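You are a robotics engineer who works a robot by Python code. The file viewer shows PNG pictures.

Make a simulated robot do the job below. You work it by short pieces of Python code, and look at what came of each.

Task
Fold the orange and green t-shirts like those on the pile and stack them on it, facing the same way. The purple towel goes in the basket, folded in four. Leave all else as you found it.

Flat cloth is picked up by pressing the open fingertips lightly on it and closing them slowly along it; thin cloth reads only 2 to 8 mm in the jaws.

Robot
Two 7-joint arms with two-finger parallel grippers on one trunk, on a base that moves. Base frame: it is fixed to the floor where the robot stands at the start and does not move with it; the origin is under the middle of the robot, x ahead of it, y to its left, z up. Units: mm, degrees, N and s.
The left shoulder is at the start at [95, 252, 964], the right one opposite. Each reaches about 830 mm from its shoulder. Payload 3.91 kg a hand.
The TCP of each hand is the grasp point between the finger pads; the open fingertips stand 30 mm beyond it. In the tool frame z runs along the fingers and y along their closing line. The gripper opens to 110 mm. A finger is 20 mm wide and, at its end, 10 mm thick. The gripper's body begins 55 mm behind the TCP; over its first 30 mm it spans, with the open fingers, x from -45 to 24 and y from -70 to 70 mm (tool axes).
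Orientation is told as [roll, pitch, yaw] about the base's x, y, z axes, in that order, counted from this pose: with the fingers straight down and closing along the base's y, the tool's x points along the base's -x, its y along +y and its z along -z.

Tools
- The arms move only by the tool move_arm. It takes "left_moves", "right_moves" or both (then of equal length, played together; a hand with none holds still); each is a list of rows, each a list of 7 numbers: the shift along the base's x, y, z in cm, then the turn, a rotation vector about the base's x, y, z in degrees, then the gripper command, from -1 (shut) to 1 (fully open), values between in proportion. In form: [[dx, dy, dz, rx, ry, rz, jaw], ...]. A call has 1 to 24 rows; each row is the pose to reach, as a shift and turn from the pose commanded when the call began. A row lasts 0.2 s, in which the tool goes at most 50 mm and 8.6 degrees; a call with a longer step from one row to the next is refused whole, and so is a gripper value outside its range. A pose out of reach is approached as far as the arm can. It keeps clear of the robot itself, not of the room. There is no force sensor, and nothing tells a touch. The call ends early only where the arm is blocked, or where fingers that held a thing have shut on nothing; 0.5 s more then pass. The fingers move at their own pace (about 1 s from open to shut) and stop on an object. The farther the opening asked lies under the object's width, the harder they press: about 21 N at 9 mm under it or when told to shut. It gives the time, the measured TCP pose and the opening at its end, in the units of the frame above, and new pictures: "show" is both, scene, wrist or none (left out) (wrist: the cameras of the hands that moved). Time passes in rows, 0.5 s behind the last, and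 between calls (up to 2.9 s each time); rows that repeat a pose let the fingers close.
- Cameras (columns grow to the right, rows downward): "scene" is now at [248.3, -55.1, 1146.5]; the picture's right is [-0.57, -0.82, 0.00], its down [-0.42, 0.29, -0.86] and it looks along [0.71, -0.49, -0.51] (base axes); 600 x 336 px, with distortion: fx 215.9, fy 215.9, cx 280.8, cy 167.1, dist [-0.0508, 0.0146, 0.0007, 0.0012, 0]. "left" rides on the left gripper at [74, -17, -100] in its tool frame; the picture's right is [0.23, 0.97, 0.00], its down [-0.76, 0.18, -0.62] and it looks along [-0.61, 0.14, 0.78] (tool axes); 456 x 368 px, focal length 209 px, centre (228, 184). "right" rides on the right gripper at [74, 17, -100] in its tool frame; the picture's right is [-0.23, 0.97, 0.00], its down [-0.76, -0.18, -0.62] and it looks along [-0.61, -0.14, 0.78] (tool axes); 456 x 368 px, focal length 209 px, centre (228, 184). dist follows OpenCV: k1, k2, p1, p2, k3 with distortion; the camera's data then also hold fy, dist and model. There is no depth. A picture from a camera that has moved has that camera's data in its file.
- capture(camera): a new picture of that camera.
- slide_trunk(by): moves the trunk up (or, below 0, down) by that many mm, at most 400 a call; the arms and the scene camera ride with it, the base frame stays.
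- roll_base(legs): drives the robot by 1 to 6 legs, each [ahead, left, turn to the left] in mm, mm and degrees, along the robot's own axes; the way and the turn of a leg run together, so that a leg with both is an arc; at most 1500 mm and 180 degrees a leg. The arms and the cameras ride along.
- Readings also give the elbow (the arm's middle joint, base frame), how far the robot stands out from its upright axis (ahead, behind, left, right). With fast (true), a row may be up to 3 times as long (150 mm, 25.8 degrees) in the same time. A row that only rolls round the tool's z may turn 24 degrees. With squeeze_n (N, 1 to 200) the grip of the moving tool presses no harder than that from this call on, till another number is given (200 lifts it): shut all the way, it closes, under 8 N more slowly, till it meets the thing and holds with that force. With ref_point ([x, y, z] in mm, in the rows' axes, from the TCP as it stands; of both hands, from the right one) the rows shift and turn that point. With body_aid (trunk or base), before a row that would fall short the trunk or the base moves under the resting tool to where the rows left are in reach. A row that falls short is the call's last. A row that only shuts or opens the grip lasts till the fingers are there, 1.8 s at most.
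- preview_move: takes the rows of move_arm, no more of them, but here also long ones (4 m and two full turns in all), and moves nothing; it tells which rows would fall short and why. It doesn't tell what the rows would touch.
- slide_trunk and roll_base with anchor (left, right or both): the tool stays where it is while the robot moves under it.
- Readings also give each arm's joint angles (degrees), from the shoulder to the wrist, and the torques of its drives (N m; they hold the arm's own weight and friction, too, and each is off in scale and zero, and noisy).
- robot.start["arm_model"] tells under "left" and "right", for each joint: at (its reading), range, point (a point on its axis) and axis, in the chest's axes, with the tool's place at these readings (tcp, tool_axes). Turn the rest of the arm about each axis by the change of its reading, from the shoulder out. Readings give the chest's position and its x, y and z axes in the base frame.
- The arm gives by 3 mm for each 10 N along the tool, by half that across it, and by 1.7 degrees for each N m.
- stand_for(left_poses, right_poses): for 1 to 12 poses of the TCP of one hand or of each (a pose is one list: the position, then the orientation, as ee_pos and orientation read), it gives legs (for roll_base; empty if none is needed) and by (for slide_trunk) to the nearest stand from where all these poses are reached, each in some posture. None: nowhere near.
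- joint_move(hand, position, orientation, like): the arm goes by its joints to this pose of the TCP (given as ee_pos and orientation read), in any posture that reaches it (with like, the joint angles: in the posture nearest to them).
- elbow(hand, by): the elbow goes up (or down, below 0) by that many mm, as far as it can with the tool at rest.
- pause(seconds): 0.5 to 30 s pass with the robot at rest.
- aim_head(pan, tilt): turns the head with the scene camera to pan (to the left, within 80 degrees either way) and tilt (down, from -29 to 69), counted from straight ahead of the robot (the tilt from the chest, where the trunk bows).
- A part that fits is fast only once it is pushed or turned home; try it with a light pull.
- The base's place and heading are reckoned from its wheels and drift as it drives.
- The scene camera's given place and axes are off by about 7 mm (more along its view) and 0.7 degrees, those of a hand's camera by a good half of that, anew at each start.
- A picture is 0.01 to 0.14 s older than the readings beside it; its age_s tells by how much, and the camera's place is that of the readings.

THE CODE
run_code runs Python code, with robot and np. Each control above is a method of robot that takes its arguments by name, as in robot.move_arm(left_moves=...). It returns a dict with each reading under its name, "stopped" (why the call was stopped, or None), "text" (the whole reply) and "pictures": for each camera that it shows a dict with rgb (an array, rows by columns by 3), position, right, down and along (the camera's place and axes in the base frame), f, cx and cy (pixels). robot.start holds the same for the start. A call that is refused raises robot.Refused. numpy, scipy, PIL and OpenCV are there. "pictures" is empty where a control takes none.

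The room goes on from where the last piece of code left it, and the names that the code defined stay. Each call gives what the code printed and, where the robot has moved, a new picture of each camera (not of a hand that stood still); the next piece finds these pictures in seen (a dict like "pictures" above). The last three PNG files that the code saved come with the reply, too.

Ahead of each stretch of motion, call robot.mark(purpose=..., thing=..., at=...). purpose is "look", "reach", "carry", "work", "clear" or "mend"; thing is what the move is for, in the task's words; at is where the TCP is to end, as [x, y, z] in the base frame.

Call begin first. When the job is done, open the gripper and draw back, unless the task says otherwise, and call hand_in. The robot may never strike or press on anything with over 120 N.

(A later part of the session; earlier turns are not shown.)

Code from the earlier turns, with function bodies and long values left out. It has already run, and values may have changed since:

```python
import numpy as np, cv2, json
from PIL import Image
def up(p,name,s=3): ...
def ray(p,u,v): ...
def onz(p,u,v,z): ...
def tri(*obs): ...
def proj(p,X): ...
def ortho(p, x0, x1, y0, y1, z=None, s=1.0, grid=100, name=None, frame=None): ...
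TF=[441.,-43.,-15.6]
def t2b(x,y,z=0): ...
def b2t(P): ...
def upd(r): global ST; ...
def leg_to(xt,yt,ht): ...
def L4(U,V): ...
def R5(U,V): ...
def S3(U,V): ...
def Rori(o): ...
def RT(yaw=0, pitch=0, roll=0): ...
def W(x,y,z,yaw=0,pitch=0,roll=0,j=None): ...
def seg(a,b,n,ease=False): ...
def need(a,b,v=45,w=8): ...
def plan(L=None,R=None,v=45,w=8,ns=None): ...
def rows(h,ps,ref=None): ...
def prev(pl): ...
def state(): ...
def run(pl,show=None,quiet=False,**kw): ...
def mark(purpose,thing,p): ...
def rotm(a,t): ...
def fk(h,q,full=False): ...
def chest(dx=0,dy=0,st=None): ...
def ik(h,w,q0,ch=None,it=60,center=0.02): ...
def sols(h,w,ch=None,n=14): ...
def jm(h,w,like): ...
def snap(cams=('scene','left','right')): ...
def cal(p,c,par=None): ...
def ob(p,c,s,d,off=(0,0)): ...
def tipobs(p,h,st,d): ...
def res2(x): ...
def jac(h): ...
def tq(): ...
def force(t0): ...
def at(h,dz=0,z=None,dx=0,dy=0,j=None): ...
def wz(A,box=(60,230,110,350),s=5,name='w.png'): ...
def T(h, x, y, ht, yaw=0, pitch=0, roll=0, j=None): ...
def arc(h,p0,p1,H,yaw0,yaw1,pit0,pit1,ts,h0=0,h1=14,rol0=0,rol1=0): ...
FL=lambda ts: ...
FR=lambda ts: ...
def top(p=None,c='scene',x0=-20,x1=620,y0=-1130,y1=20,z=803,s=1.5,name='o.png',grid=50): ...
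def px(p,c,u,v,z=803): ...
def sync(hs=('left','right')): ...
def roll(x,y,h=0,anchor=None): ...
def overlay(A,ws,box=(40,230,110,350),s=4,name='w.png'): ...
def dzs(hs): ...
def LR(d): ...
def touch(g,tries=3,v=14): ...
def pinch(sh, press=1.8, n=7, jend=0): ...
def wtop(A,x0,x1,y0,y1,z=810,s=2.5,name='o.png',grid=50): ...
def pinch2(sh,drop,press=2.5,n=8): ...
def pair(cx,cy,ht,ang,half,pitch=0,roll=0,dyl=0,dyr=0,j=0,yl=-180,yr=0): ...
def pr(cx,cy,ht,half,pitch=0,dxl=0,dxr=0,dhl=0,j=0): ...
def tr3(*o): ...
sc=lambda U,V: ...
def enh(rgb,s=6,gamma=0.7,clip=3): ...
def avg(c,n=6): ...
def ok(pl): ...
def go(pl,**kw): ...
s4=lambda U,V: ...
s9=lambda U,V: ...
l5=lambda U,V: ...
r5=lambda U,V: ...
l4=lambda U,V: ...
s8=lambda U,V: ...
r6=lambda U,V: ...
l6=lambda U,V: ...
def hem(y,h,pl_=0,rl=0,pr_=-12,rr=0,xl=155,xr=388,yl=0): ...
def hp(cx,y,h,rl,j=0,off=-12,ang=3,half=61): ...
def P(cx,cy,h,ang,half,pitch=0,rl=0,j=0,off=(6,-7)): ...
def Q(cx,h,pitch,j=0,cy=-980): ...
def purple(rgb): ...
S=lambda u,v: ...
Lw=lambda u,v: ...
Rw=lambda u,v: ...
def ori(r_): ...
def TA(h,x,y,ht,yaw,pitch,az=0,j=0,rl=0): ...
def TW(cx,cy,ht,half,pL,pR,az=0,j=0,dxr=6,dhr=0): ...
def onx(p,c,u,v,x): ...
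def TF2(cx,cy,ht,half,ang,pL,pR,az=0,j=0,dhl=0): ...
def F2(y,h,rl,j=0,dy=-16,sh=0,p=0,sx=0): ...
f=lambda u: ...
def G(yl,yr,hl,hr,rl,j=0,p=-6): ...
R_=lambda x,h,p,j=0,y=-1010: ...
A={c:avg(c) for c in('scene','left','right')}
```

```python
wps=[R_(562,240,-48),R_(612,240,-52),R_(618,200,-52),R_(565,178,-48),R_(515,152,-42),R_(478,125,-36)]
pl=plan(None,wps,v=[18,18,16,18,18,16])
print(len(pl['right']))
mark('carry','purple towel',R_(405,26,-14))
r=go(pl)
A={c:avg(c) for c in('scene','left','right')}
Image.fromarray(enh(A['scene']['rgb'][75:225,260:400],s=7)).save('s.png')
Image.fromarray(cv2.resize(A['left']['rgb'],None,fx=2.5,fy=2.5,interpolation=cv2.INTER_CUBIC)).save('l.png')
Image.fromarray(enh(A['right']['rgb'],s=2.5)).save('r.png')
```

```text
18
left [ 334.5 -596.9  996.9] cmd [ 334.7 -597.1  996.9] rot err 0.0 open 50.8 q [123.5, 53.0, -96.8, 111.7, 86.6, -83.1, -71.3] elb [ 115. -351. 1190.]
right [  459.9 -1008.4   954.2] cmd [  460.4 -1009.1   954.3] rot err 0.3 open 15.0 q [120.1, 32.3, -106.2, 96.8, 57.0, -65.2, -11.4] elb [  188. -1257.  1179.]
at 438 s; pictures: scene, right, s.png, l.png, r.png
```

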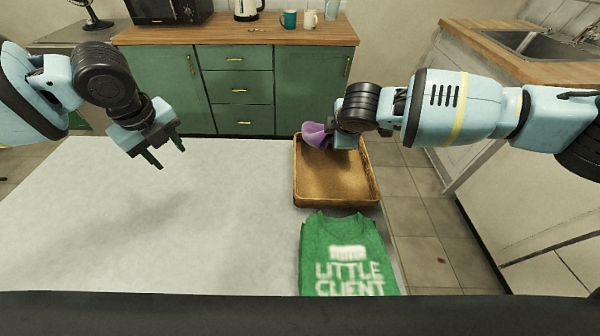

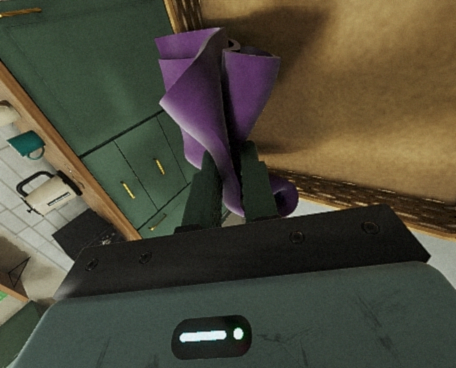

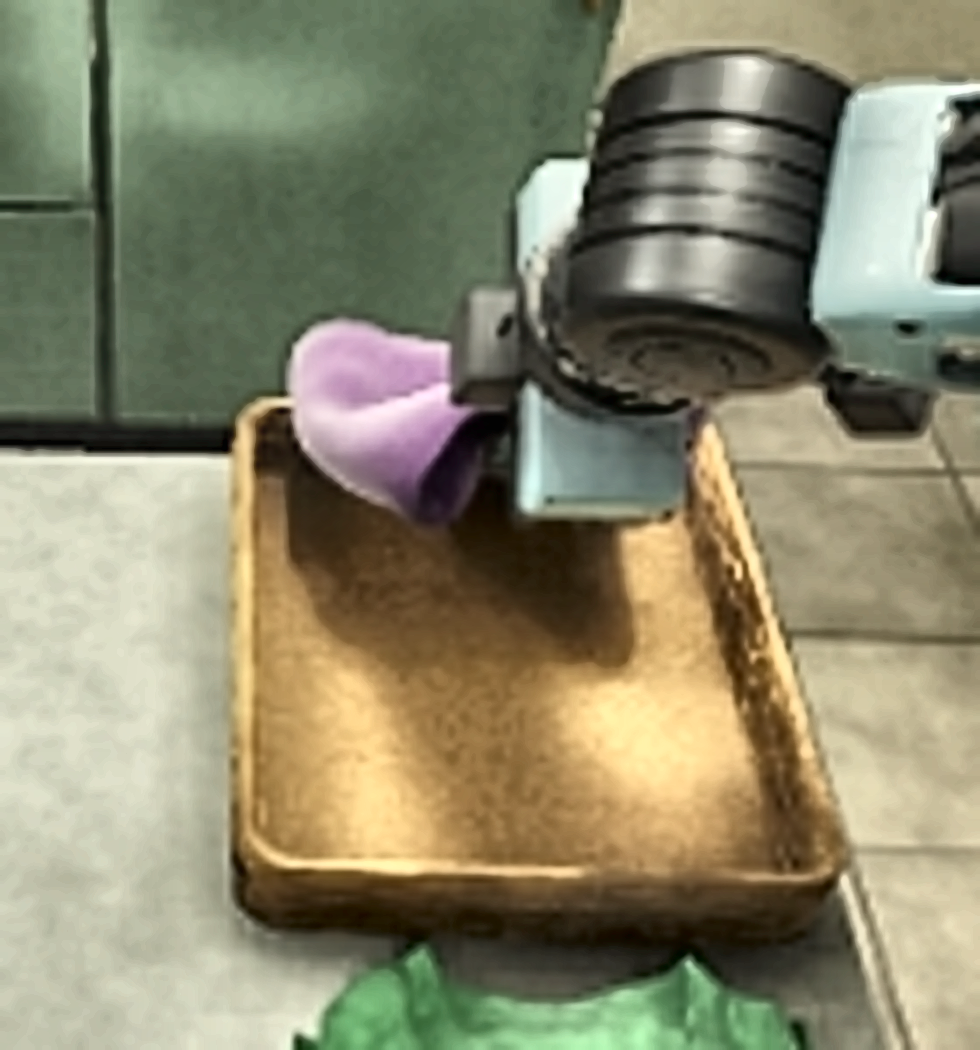

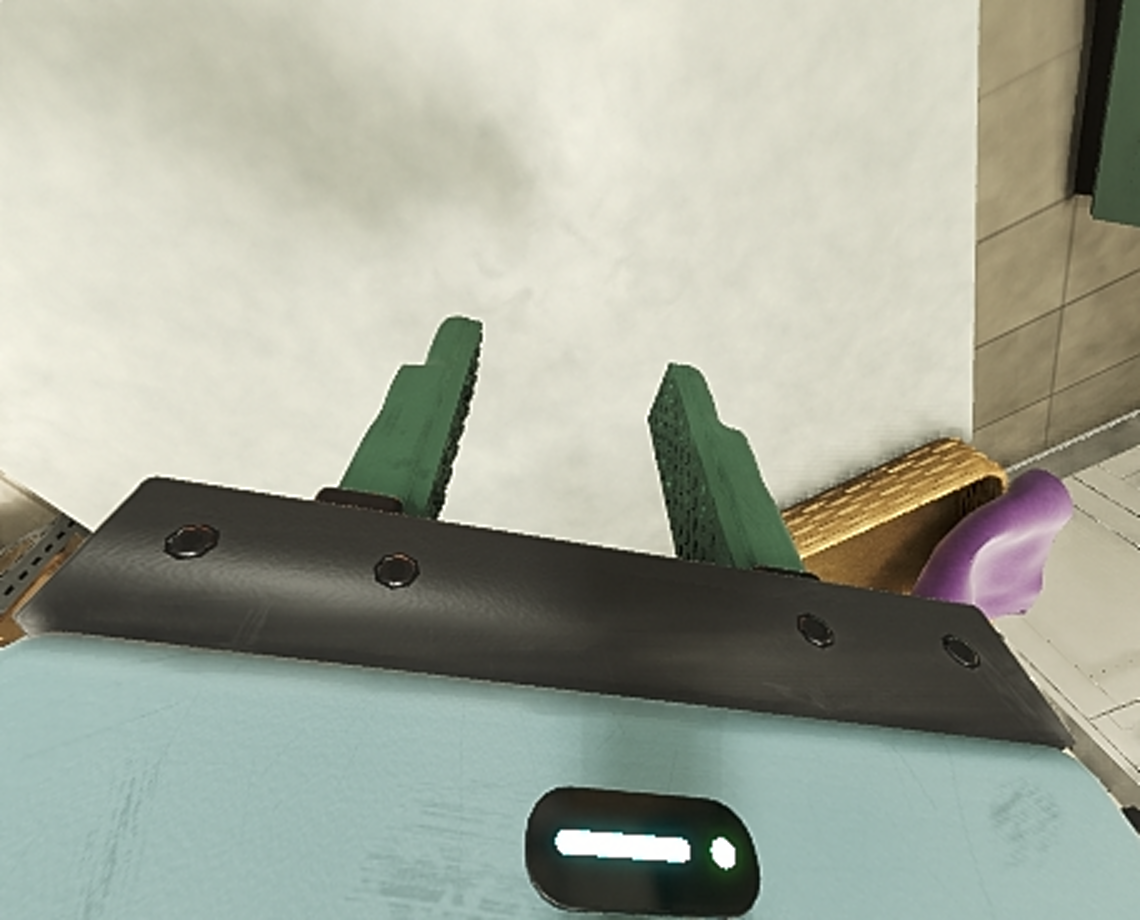

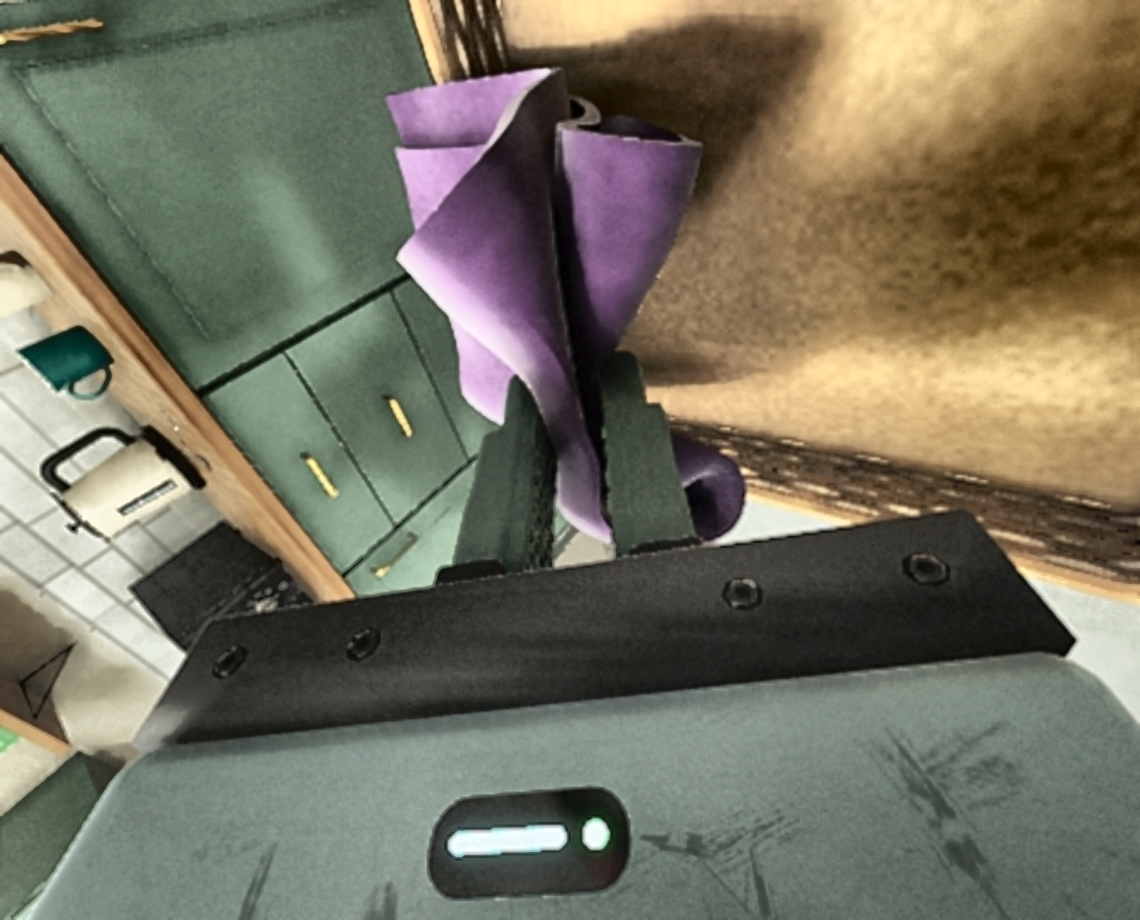

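```python
wps=[R_(445,98,-32),R_(415,74,-28),R_(398,62,-26)]
pl=plan(None,wps,v=[14,12,10])
print(len(pl['right']))
r=go(pl)
A={c:avg(c) for c in('scene','left','right')}
Image.fromarray(enh(A['scene']['rgb'][85:235,260:400],s=7)).save('s.png')
Image.fromarray(enh(A['right']['rgb'],s=2.5)).save('r.png')
```

```text
9
left [ 334.5 -596.9  996.9] cmd [ 334.7 -597.1  996.9] rot err 0.0 open 50.8 q [123.5, 53.0, -96.8, 111.7, 86.6, -83.1, -71.3] elb [ 115. -351. 1190.]
right [  383.9 -1008.5   893.6] cmd [  384.9 -1009.3   894. ] rot err 0.2 open 15.0 q [116.3, 35.3, -108.6, 106.7, 58.8, -67.9, -6.0] elb [  181. -1272.  1158.]
at 441 s; pictures: scene, right, s.png, r.png
```

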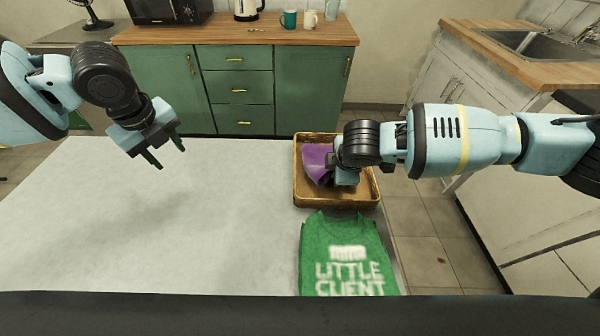

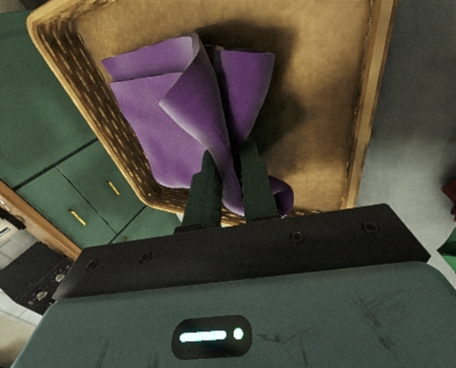

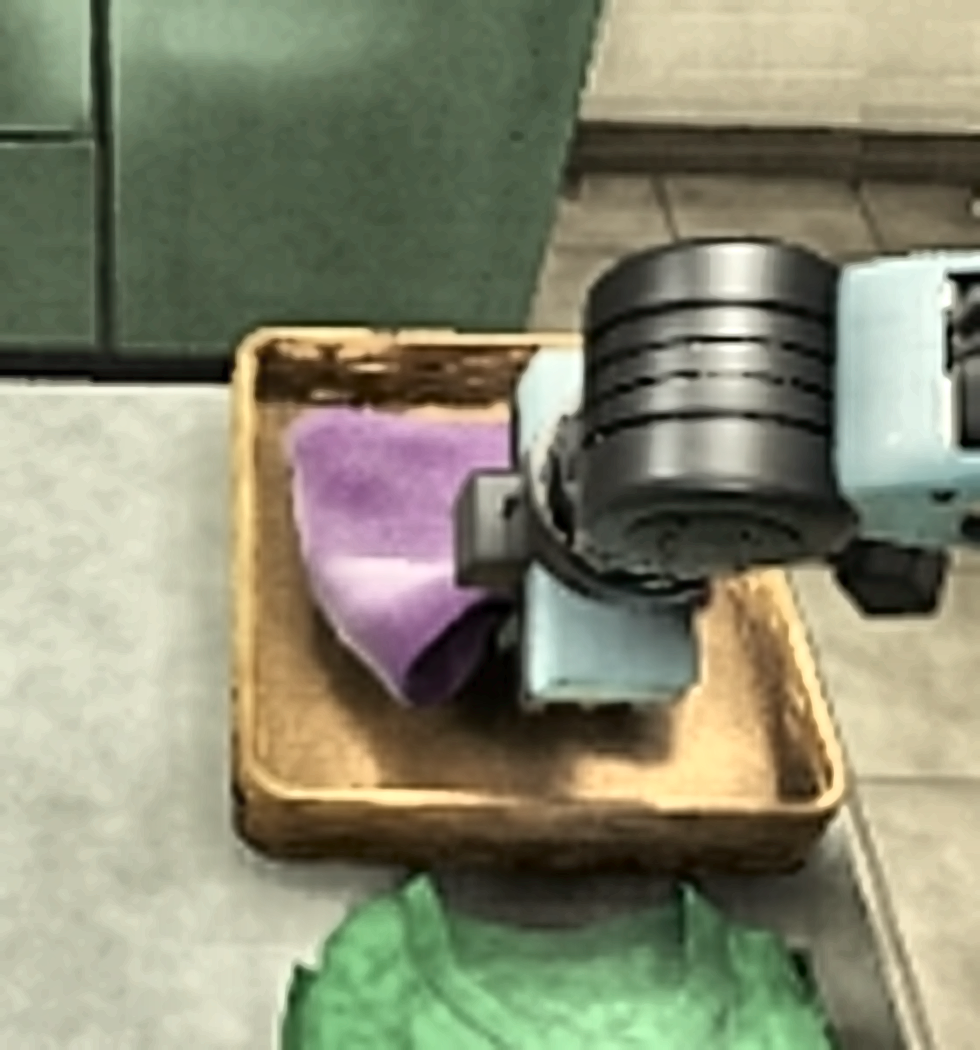

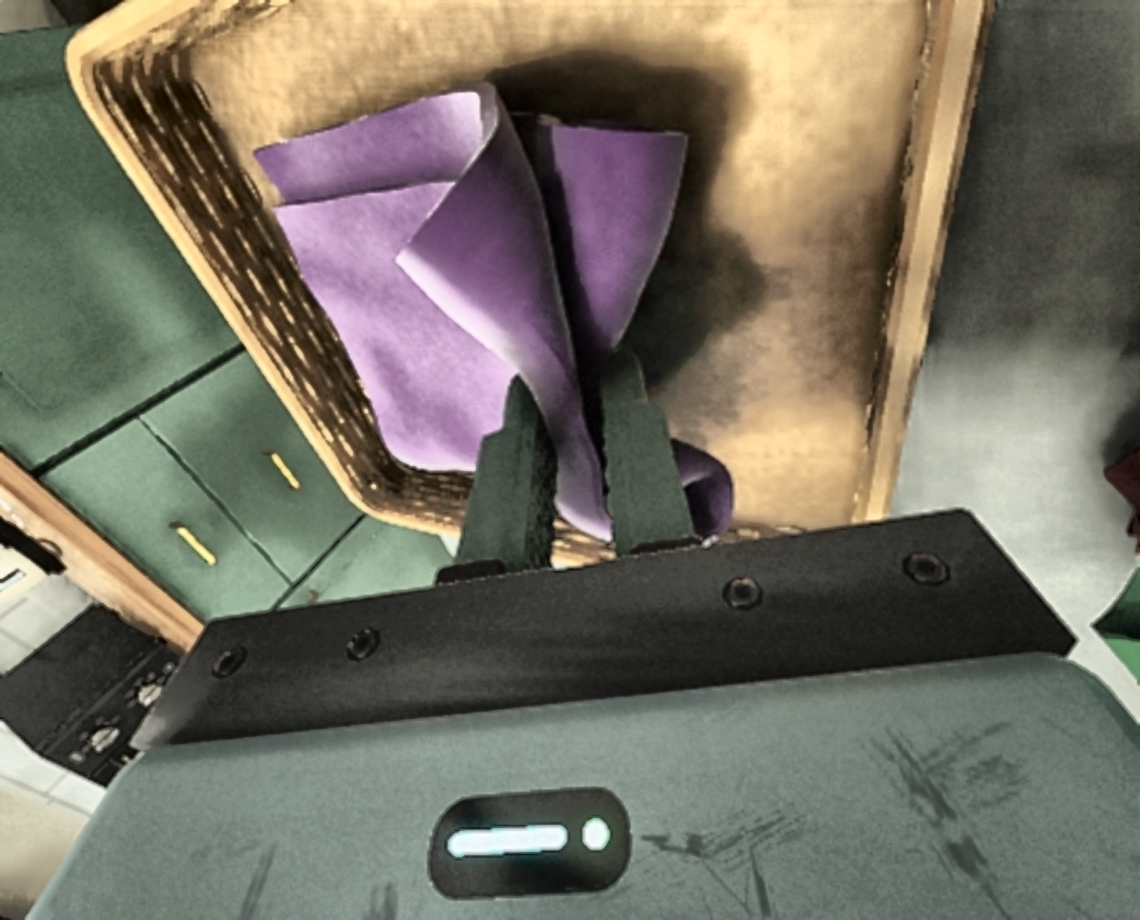

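```python
for nm,(u,v) in dict(far_r=(102,61),far_r_top=(111,83),far_l=(153,178),fold_r=(195,34)).items():
    print(nm,[px(A['right'],'right',u,v,z) for z in (812,822)])
for nm,(u,v) in dict(low_corner=(274,54),top_corner=(160,103),tube=(292,200)).items():
    print(nm,[px(A['right'],'right',u,v,z) for z in (815,835,855,875,895)])
print('scene far l',px(A['scene'],'scene',260+42,85+60,815),'tube',[px(A['scene'],'scene',260+59,85+100,z) for z in (815,835,855,875)])
print('wall', px(A['right'],'right',82,36,805),px(A['right'],'right',353,120,805))
```

```text
far_r [array([  555.6, -1089.2,   812. ]), array([  541.3, -1088.7,   822. ])]
far_r_top [array([  560.8, -1068.1,   812. ]), array([  546.2, -1068.9,   822. ])]
far_l [array([ 586.7, -931.5,  812. ]), array([ 570.5, -940.6,  822. ])]
fold_r [array([  433.4, -1084.2,   812. ]), array([  426.6, -1084. ,   822. ])]
low_corner [array([  373.8, -1059.2,   815. ]), array([  367.4, -1061.9,   835. ]), array([  360.9, -1064.7,   855. ]), array([  354.5, -1067.4,   875. ]), array([  348. , -1070.2,   895. ])]
top_corner [array([  497.9, -1039.8,   815. ]), array([  476. , -1044.9,   835. ]), array([  454. , -1050.1,   855. ]), array([  432.1, -1055.3,   875. ]), array([  410.2, -1060.4,   895. ])]
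tube [array([ 373.4, -922.8,  815. ]), array([ 367. , -942.6,  835. ]), array([ 360.6, -962.3,  855. ]), array([ 354.2, -982.1,  875. ]), array([  347.8, -1001.8,   895. ])]
scene far l [ 544.1 -923.   815. ] tube [array([ 378. , -962.5,  815. ]), array([ 363.8, -958.2,  835. ]), array([ 349.6, -953.9,  855. ]), array([ 335.4, -949.6,  875. ])]
wall [  575.3 -1114.8   805. ] [  324.1 -1003.6   805. ]
at 441 s; pictures: none, as the robot has not moved
```

```python
wps=[R_(399,40,-26),R_(402,21,-25)]
pl=plan(None,wps,v=[8,7])
print(len(pl['right']))
r=go(pl)
A={c:avg(c) for c in('scene','right')}
Image.fromarray(enh(A['scene']['rgb'][85:235,260:400],s=7)).save('s.png')
Image.fromarray(enh(A['right']['rgb'],s=2.5)).save('r.png')
```

```text
6
left [ 334.1 -596.8  996.9] cmd [ 334.7 -597.1  996.9] rot err 0.1 open 50.8 q [123.5, 53.0, -96.9, 111.7, 86.6, -83.1, -71.3] elb [ 115. -351. 1190.]
right [  388.8 -1008.    855.6] cmd [  389.3 -1009.3   853.2] rot err 0.4 open 15.2 q [112.6, 33.6, -110.5, 102.6, 56.4, -64.2, -6.0] elb [  185. -1264.  1139.]
at 442 s; pictures: scene, right, s.png, r.png
```

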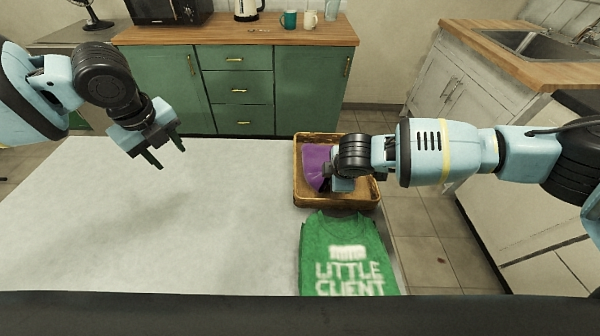

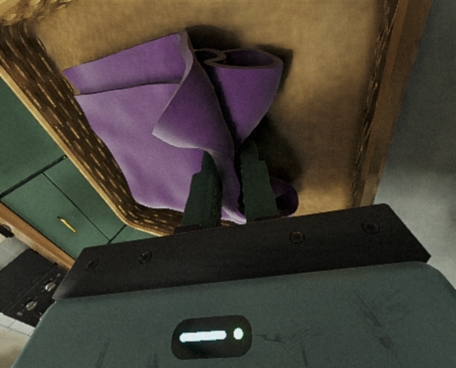

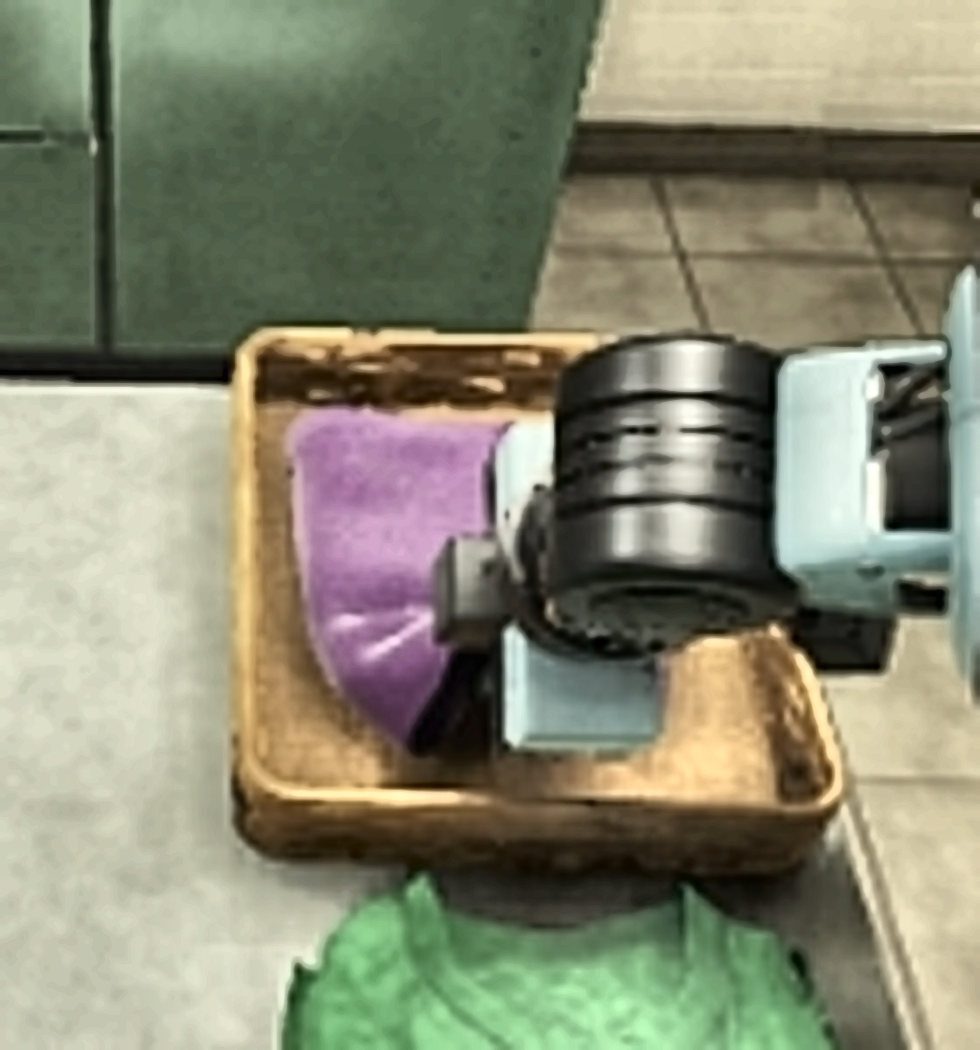

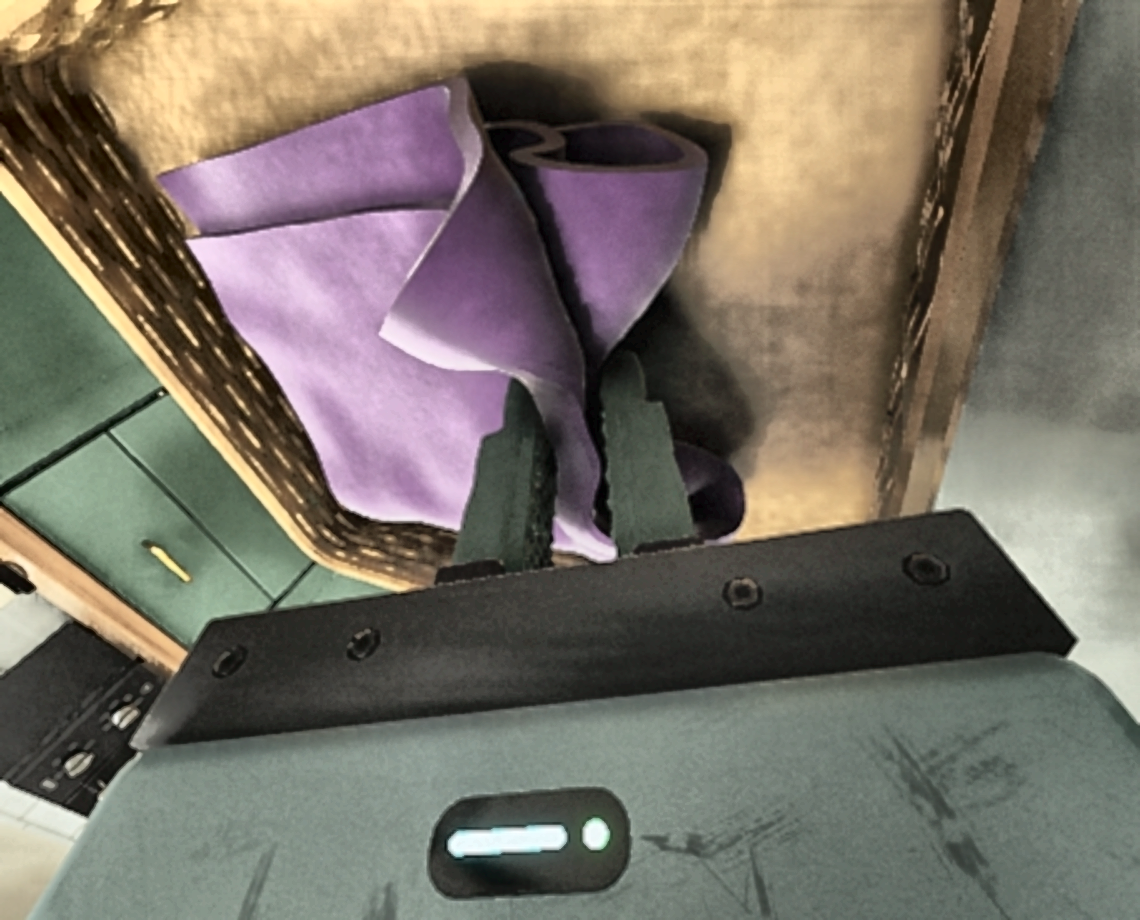

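```python
mark('clear','purple towel',R_(420,110,-12,50))
wps=[R_(394,27,-21,32),R_(381,29,-12,54),R_(374,48,-10,54),R_(385,85,-10,54),R_(415,115,-12,54)]
pl=plan(None,wps,v=[8,8,10,20,25],ns=[2,2,2,None,None])
print(len(pl['right']))
r=go(pl)
A={c:avg(c) for c in('scene','right')}
Image.fromarray(enh(A['scene']['rgb'][85:235,260:400],s=7)).save('s.png')
Image.fromarray(enh(A['right']['rgb'],s=2.5)).save('r.png')
```

```text
11
left [ 334.4 -597.1  996.9] cmd [ 334.7 -597.1  996.9] rot err 0.0 open 50.8 q [123.4, 53.0, -96.9, 111.6, 86.5, -83.0, -71.3] elb [ 115. -351. 1191.]
right [  408.2 -1009.4   949.6] cmd [  408.8 -1009.7   949.3] rot err 0.2 open 53.8 q [120.7, 31.7, -102.8, 92.2, 84.1, -75.0, -25.1] elb [  190. -1253.  1185.]
at 445 s; pictures: scene, right, s.png, r.png
```

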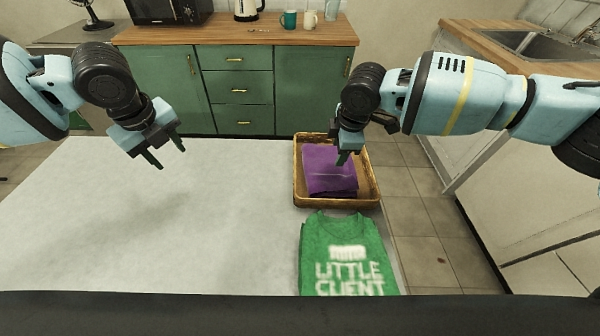

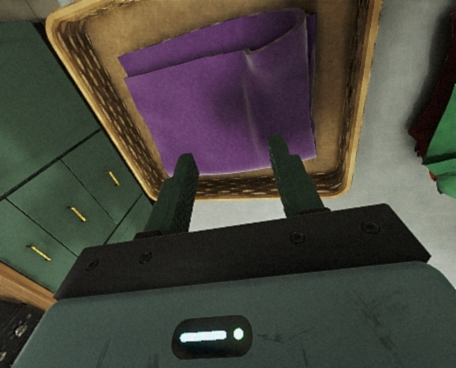

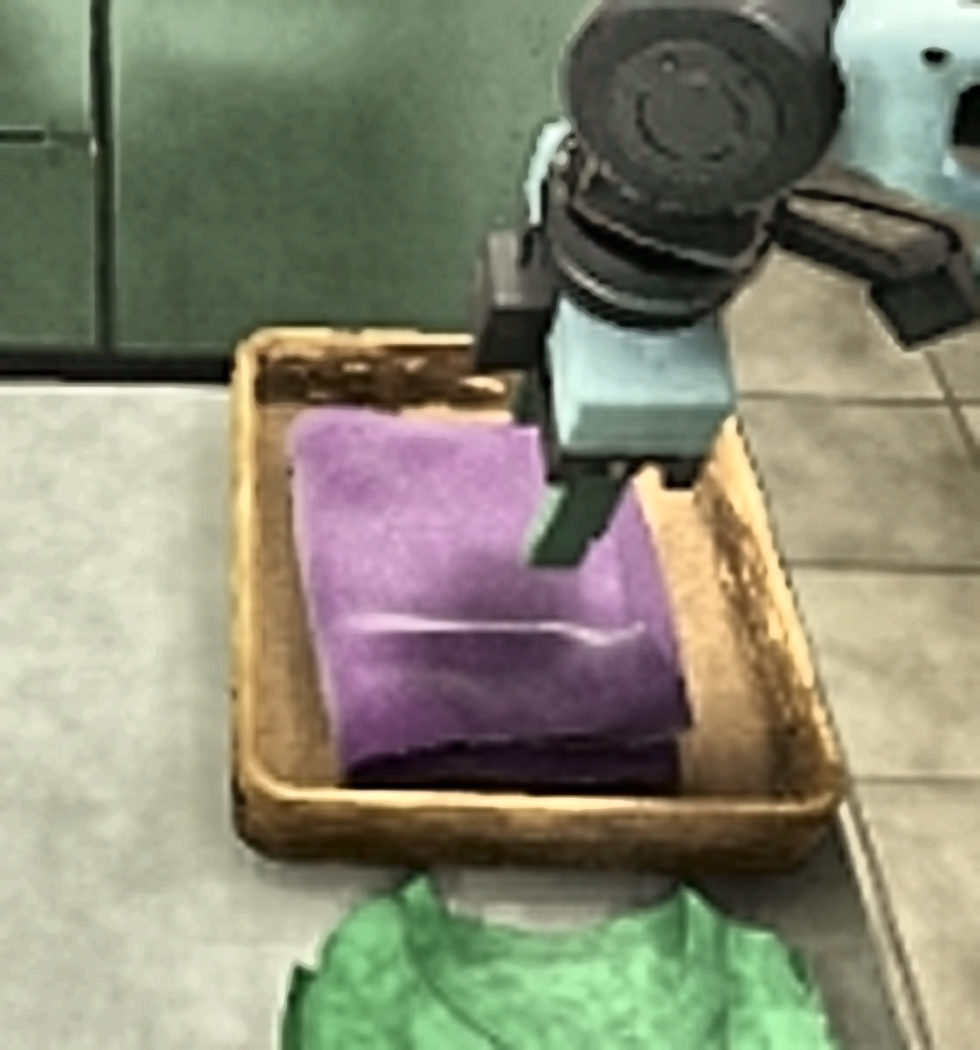

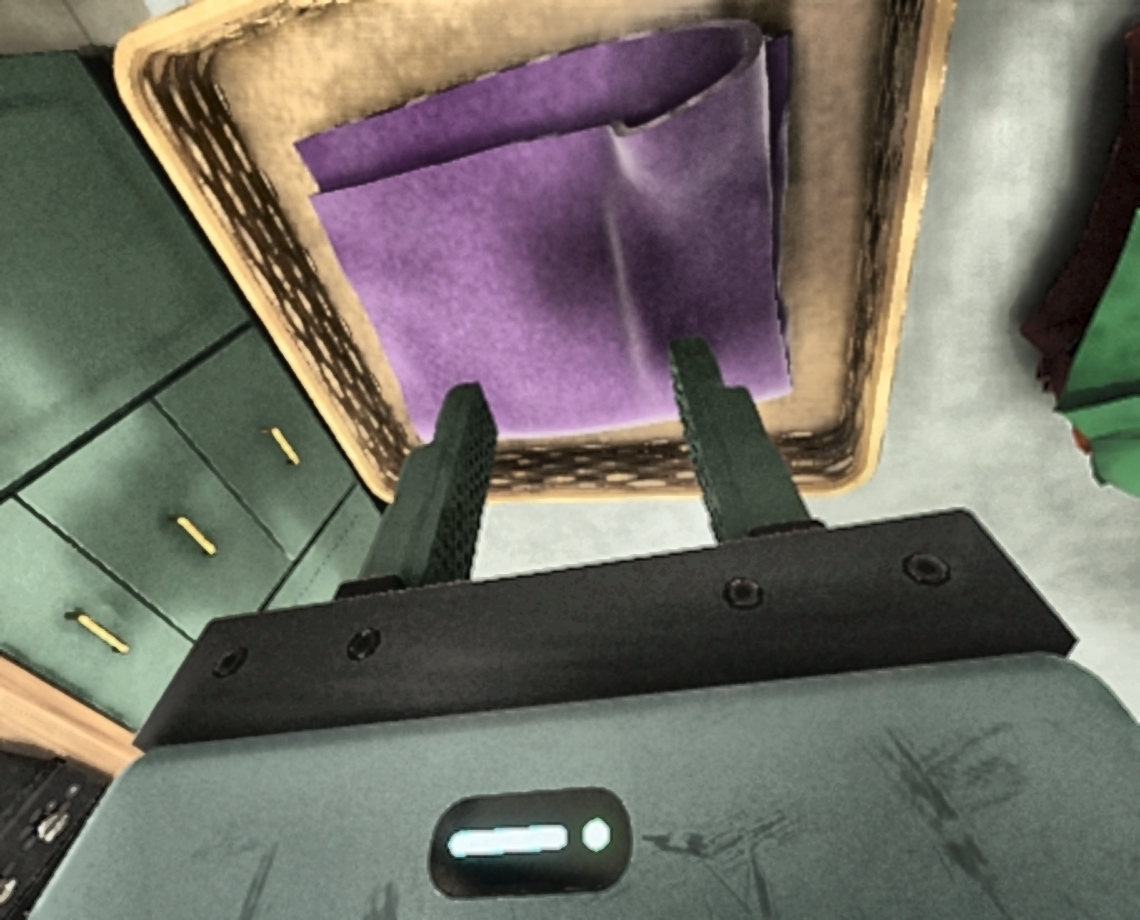

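```python
a=ortho(cal(A['right'],'right'),290,610,-1160,-870,z=818,s=2.5,frame=TF,grid=50)
b=ortho(cal(A['scene'],'scene'),283,603,-1153,-863,z=818,s=2.5,frame=TF,grid=50)
Image.fromarray(np.hstack([enh(a,1),enh(b,1)])).save('o.png')
Image.fromarray(enh(A['right']['rgb'][0:190,100:340],s=6,gamma=.6)).save('r.png')
A2={c:avg(c,12) for c in('scene',)}
Image.fromarray(enh(A2['scene']['rgb'][130:212,290:385],s=13,gamma=.6)).save('s.png')
```

```text
at 445 s; pictures: o.png, r.png, s.png
```

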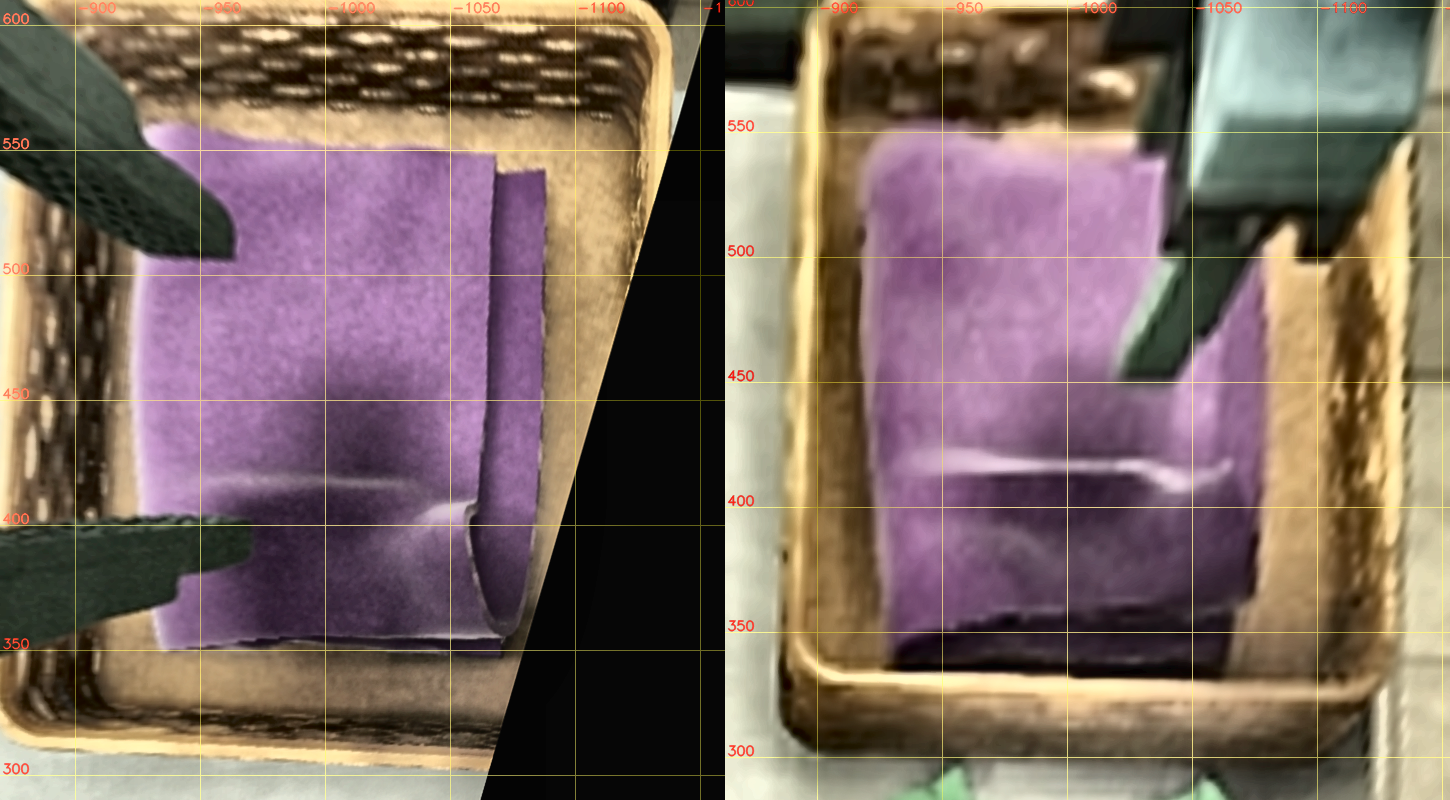

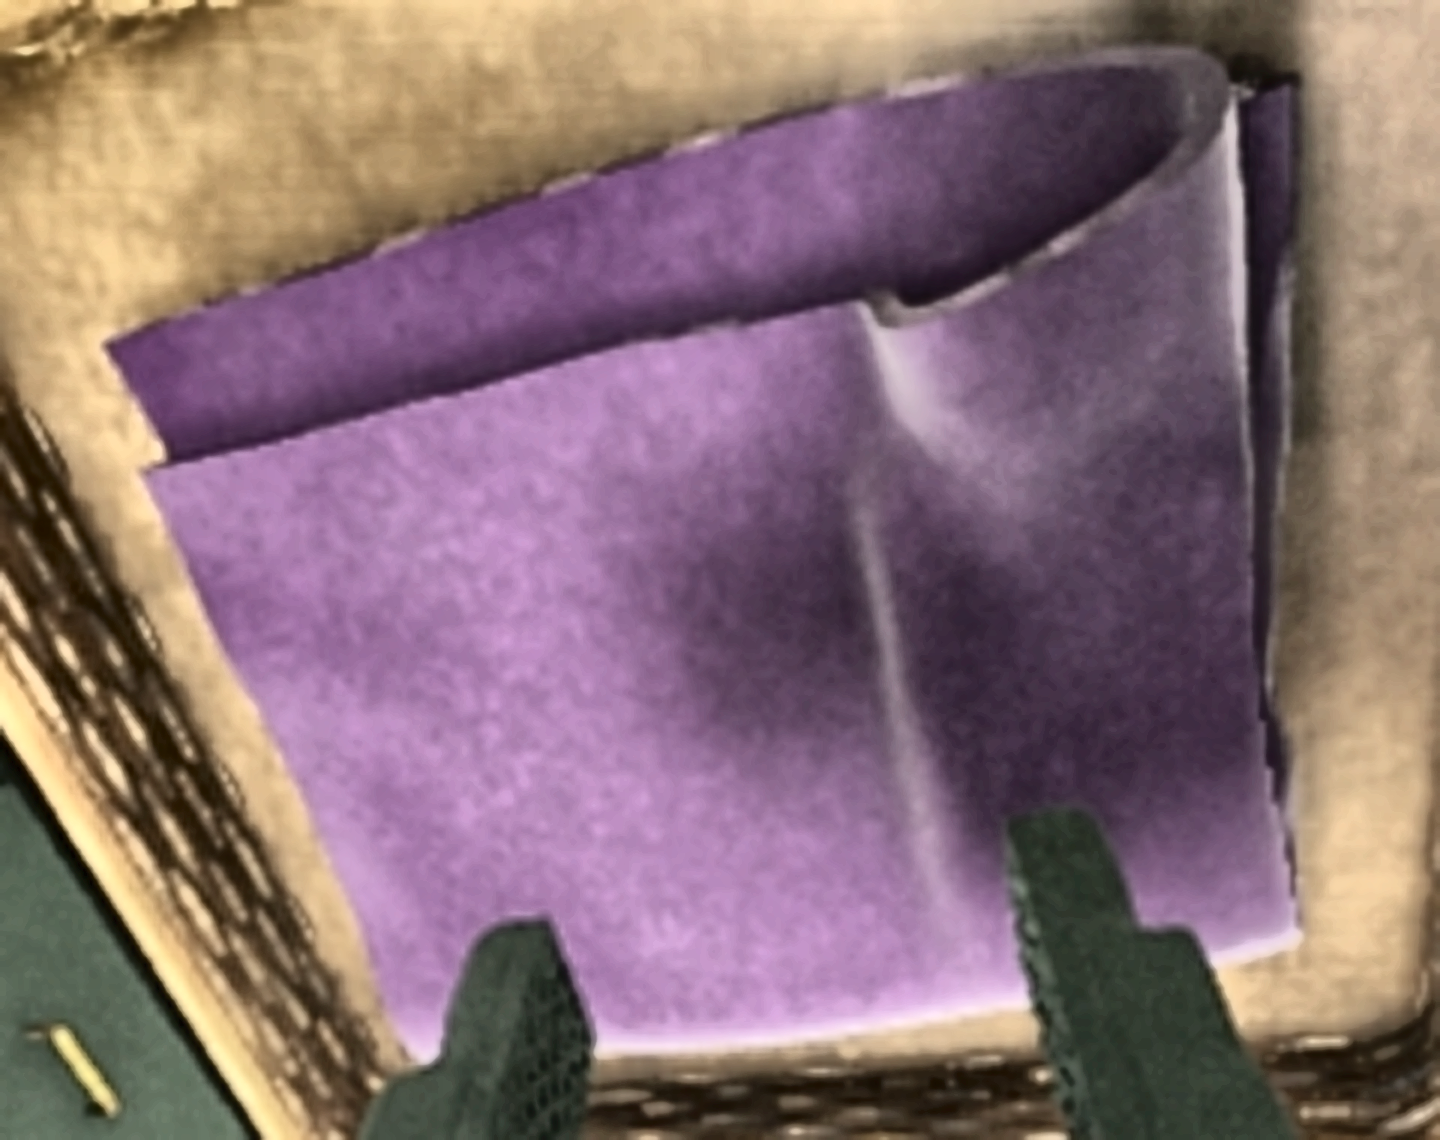

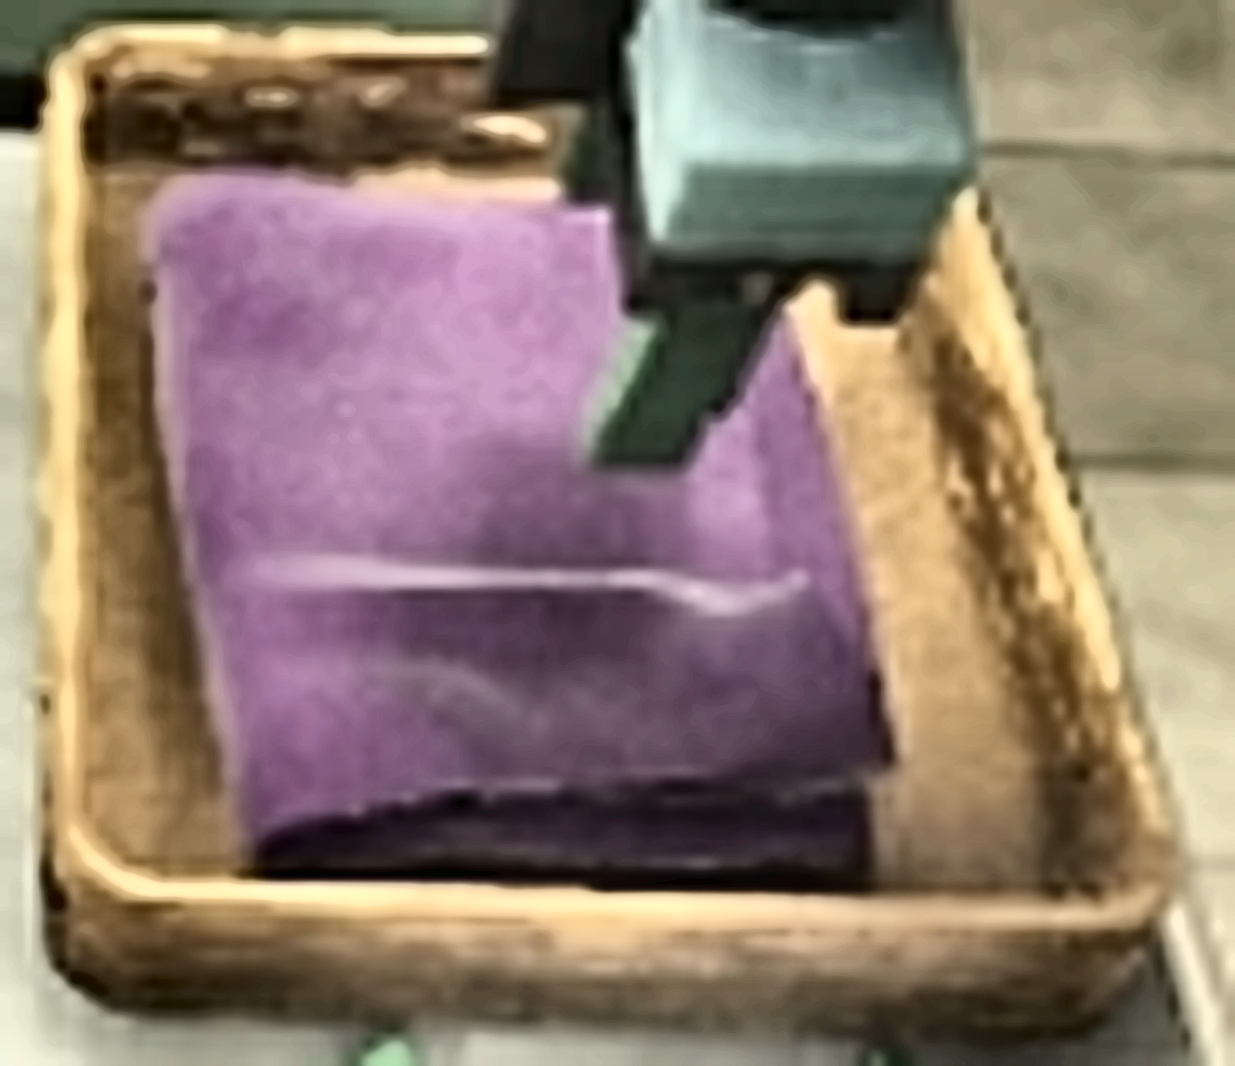

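```python
def two(r,s,off=(7,-7)):
    best=None
    for z in np.arange(800,880,1.):
        a=px(A['right'],'right',*r,z);b=px(A['scene'],'scene',*s,z)+[off[0],off[1],0]
        e=np.linalg.norm(a-b)
        if best is None or e<best[0]: best=(round(e,1),a,b.round(1))
    return best
S=lambda u,v:(290+u/13-.5,130+v/13-.5); Rr=lambda u,v:(100+u/6-.5,v/6-.5)
print('ridge end',two(Rr(875,303),S(803,578)))
print('ridge dip',two(Rr(905,400),S(730,605)))
print('near right top',two(Rr(1228,88),S(892,768)))
print('near left',two(Rr(1298,935),S(250,858)))
print('far right top',two(Rr(143,470),S(610,210)))
print('ridge mid',[ (z,px(A['right'],'right',*Rr(890,660),z),px(A['scene'],'scene',*S(480,575),z)) for z in (820,830,840,850)])
```

```text
ridge end (np.float64(1.6), array([  403.4, -1062.4,   843. ]), array([  404.5, -1061.2,   843. ]))
ridge dip (np.float64(1.4), array([  403.5, -1048.2,   833. ]), array([  404.6, -1047.3,   833. ]))
near right top (np.float64(1.1), array([  356.9, -1072.8,   837. ]), array([  357.8, -1072.2,   837. ]))
near left (np.float64(2.8), array([ 350.2, -935.1,  817. ]), array([ 347.9, -936.7,  817. ]))
far right top (np.float64(14.3), array([  562., -1067.,   800.]), array([  564.9, -1053. ,   800. ]))
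ridge mid [(820, array([  417.1, -1005.8,   820. ]), array([ 416.3, -988.6,  820. ])), (830, array([  414.9, -1009.3,   830. ]), array([ 408.3, -986. ,  830. ])), (840, array([  412.7, -1012.8,   840. ]), array([ 400.4, -983.3,  840. ])), (850, array([  410.5, -1016.2,   850. ]), array([ 392.5, -980.6,  850. ]))]
at 445 s; pictures: none, as the robot has not moved
```

```python
Y=-1040
wps=[R_(462,62,-12,54,Y),R_(470,31,-12,54,Y),R_(420,30,-12,54,Y),R_(392,33,-12,54,Y),R_(385,60,-12,54,Y),R_(405,130,-12,54,-1025)]
pl=plan(None,wps,v=[30,14,13,12,16,30])
print(len(pl['right']))
mark('work','purple towel',wps[3])
r=go(pl)
A={c:avg(c) for c in('scene','right')}
Image.fromarray(enh(A['scene']['rgb'][130:212,290:385],s=13,gamma=.6)).save('s.png')
Image.fromarray(enh(A['right']['rgb'][0:210,80:380],s=5,gamma=.6)).save('r.png')
```

```text
18
left [ 334.5 -596.9  996.9] cmd [ 334.7 -597.1  996.9] rot err 0.0 open 50.8 q [123.7, 53.0, -96.7, 111.7, 86.7, -83.2, -71.3] elb [ 115. -351. 1190.]
right [  398.4 -1024.6   965. ] cmd [  398.8 -1024.7   964.3] rot err 0.2 open 53.8 q [123.0, 35.0, -102.7, 95.8, 85.2, -76.2, -25.2] elb [  180. -1270.  1193.]
at 449 s; pictures: scene, right, s.png, r.png
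```

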